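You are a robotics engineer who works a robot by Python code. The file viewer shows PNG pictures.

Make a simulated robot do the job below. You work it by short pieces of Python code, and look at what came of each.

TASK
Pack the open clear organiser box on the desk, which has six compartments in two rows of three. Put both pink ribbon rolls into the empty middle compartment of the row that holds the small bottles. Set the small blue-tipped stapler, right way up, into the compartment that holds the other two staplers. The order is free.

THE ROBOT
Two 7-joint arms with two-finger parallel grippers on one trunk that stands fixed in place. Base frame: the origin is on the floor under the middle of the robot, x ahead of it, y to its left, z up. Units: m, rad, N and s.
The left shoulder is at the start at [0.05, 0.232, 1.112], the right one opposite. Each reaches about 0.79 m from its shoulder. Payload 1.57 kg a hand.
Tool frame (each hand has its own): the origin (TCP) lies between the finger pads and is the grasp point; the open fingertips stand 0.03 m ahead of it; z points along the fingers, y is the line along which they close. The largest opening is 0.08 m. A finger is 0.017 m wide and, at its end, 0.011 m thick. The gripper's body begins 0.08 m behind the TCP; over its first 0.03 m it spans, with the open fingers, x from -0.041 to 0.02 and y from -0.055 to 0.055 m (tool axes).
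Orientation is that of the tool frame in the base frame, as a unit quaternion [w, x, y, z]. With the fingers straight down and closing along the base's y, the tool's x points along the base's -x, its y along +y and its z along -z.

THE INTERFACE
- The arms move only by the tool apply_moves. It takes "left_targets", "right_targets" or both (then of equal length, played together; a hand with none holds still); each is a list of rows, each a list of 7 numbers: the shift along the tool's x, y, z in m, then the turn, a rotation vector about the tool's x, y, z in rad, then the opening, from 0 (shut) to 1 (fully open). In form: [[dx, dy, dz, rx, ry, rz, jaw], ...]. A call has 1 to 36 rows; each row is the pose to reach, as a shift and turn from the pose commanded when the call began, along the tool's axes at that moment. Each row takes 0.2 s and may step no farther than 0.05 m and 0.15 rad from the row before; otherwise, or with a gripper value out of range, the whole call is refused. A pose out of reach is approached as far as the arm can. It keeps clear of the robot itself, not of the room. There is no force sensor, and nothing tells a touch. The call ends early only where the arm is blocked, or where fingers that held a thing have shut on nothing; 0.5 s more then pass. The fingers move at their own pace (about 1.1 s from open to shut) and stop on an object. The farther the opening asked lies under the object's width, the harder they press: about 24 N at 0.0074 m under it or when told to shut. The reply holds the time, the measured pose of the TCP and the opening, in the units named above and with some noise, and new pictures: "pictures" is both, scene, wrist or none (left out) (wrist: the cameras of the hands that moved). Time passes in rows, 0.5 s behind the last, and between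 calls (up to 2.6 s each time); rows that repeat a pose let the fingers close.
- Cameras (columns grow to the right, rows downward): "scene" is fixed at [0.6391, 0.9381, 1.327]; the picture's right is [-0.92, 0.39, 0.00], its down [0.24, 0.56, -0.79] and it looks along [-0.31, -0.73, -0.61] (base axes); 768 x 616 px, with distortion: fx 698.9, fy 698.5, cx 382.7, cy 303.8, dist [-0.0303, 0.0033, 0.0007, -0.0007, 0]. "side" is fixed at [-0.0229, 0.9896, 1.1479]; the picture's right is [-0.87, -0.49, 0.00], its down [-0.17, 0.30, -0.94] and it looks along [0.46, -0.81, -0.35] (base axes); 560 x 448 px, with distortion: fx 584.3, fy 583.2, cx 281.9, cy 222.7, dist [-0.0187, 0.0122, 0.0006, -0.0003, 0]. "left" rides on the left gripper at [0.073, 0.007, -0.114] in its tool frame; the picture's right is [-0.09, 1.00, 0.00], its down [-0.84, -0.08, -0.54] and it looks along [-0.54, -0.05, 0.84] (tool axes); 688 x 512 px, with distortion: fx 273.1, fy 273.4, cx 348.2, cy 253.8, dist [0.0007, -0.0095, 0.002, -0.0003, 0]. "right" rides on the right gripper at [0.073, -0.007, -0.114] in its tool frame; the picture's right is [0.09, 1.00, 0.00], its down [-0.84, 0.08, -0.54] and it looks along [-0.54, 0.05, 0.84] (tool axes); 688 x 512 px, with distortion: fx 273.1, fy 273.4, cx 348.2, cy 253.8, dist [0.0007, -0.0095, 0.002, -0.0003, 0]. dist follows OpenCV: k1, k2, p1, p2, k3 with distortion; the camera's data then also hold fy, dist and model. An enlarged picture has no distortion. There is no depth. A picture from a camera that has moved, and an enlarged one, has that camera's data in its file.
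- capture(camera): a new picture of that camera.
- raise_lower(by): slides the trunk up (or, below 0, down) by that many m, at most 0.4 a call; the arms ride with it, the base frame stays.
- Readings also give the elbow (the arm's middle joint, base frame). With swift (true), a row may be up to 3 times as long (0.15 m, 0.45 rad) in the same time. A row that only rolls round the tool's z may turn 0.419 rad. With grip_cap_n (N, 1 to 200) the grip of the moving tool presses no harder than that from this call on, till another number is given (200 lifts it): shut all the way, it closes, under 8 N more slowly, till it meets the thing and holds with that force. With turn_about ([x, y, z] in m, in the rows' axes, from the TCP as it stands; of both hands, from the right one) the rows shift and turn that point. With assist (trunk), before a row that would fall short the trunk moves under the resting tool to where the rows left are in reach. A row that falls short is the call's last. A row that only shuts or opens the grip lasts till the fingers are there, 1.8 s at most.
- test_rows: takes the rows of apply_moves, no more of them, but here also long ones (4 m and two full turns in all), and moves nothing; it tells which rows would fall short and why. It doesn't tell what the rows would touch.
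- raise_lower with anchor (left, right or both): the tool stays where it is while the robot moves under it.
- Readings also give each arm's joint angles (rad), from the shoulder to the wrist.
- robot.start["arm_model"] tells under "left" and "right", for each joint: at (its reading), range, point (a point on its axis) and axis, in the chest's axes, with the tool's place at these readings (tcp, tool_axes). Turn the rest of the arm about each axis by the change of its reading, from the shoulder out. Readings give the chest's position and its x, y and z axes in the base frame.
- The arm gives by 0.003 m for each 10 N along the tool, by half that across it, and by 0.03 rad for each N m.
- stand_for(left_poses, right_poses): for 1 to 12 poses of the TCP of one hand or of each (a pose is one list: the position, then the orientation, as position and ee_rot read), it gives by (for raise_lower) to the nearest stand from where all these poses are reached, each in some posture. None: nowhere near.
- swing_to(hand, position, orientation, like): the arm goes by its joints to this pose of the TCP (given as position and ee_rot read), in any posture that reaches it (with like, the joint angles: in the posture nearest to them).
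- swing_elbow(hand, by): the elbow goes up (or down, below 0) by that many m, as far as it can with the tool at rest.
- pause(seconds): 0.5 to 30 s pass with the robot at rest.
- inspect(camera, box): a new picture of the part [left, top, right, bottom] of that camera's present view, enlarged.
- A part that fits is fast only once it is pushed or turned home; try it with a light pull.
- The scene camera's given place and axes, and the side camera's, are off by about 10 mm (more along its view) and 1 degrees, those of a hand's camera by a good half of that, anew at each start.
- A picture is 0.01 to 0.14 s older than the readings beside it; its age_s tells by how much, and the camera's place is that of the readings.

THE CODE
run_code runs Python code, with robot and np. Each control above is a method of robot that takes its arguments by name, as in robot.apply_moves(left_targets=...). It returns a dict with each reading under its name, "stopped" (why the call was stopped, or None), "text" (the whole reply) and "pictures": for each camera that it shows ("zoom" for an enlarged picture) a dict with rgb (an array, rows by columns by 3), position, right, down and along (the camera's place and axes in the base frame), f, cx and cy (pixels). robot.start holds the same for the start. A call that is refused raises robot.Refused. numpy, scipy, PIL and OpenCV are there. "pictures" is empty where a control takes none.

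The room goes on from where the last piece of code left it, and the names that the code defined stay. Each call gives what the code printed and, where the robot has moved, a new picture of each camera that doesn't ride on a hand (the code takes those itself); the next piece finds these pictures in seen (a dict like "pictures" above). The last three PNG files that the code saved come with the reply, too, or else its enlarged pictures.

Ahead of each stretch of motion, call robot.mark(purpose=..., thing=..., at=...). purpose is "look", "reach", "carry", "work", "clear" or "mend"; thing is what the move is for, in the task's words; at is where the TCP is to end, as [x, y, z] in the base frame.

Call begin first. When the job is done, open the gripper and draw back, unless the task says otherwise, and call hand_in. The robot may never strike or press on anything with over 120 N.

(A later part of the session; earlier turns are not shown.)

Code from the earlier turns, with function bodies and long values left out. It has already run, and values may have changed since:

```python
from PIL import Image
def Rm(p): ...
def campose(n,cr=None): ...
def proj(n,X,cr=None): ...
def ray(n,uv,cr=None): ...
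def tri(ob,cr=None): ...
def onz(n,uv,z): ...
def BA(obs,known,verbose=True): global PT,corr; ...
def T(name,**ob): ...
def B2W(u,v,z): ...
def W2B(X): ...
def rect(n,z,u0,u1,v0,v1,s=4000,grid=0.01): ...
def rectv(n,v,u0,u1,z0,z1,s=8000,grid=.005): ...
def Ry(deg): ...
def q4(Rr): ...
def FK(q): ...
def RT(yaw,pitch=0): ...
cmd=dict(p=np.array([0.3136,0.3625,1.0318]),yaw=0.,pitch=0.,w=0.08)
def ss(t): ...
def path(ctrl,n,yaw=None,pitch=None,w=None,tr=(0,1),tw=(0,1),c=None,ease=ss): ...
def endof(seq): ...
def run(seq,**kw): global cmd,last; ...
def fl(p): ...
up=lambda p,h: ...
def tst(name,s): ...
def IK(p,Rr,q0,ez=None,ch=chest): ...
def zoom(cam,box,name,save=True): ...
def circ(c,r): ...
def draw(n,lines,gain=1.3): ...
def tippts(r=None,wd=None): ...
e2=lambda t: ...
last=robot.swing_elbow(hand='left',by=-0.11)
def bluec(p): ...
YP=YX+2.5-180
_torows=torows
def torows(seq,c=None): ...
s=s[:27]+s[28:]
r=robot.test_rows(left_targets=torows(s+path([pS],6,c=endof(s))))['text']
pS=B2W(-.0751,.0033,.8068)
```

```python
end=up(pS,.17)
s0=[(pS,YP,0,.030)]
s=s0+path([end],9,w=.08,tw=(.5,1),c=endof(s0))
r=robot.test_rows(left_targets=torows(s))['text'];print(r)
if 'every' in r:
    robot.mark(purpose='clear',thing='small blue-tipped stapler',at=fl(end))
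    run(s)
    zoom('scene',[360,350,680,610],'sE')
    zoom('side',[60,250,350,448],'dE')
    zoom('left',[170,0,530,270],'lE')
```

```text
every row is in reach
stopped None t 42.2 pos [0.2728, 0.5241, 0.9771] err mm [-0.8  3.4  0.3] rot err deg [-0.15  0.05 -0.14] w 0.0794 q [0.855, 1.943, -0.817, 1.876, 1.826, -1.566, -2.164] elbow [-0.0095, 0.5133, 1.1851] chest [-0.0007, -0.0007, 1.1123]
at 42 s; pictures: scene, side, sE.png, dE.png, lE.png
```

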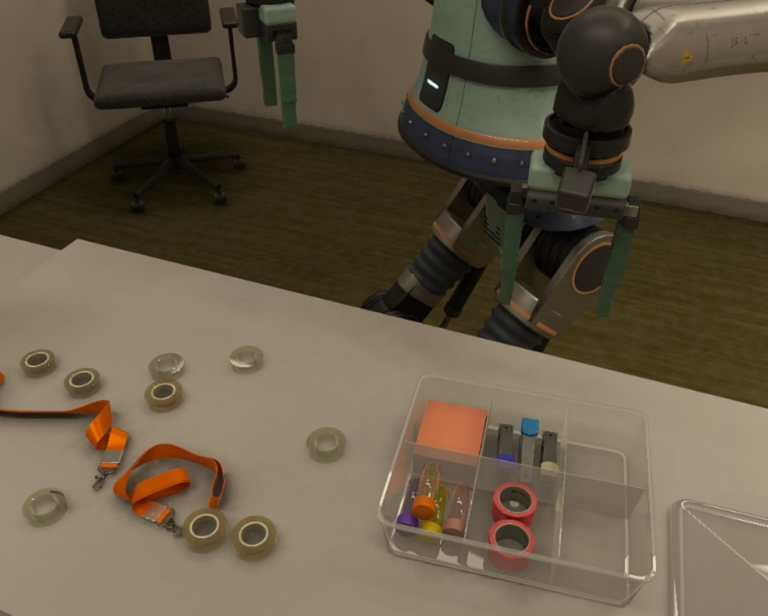

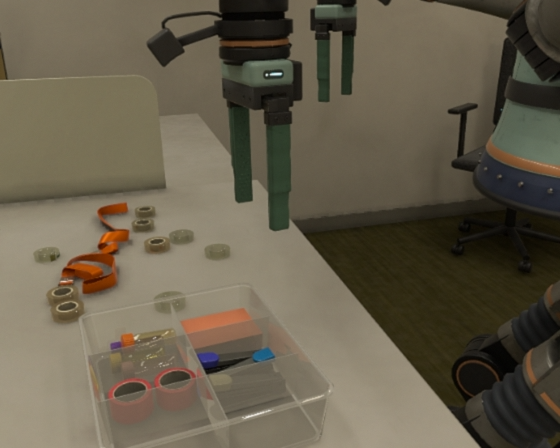

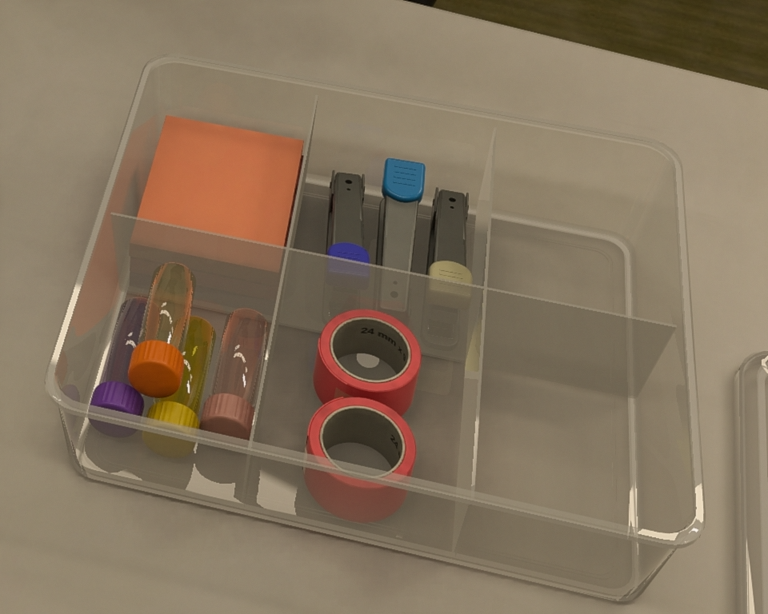

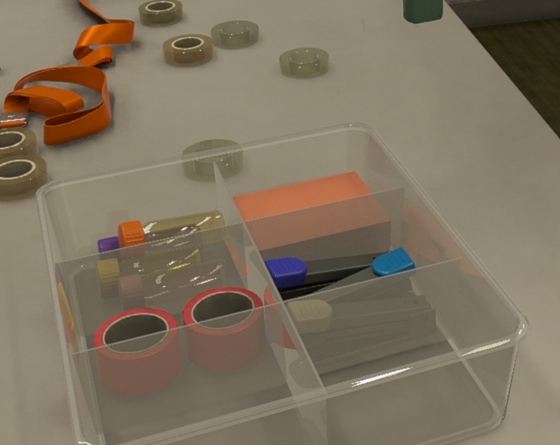

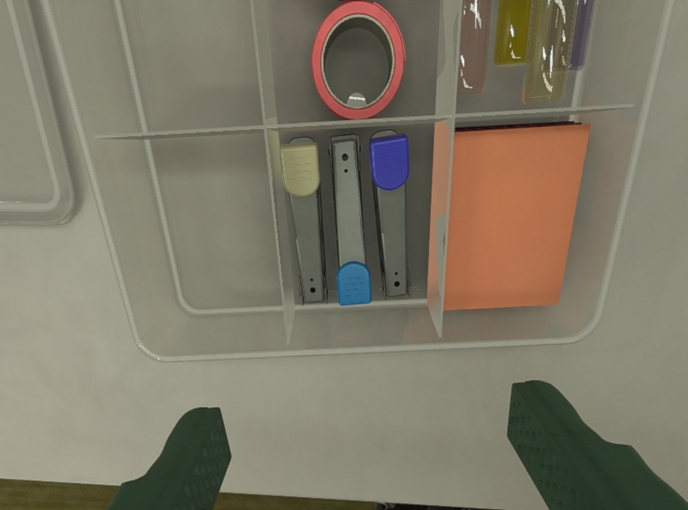

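Request:
hand_in()

```text
Handed in.
```

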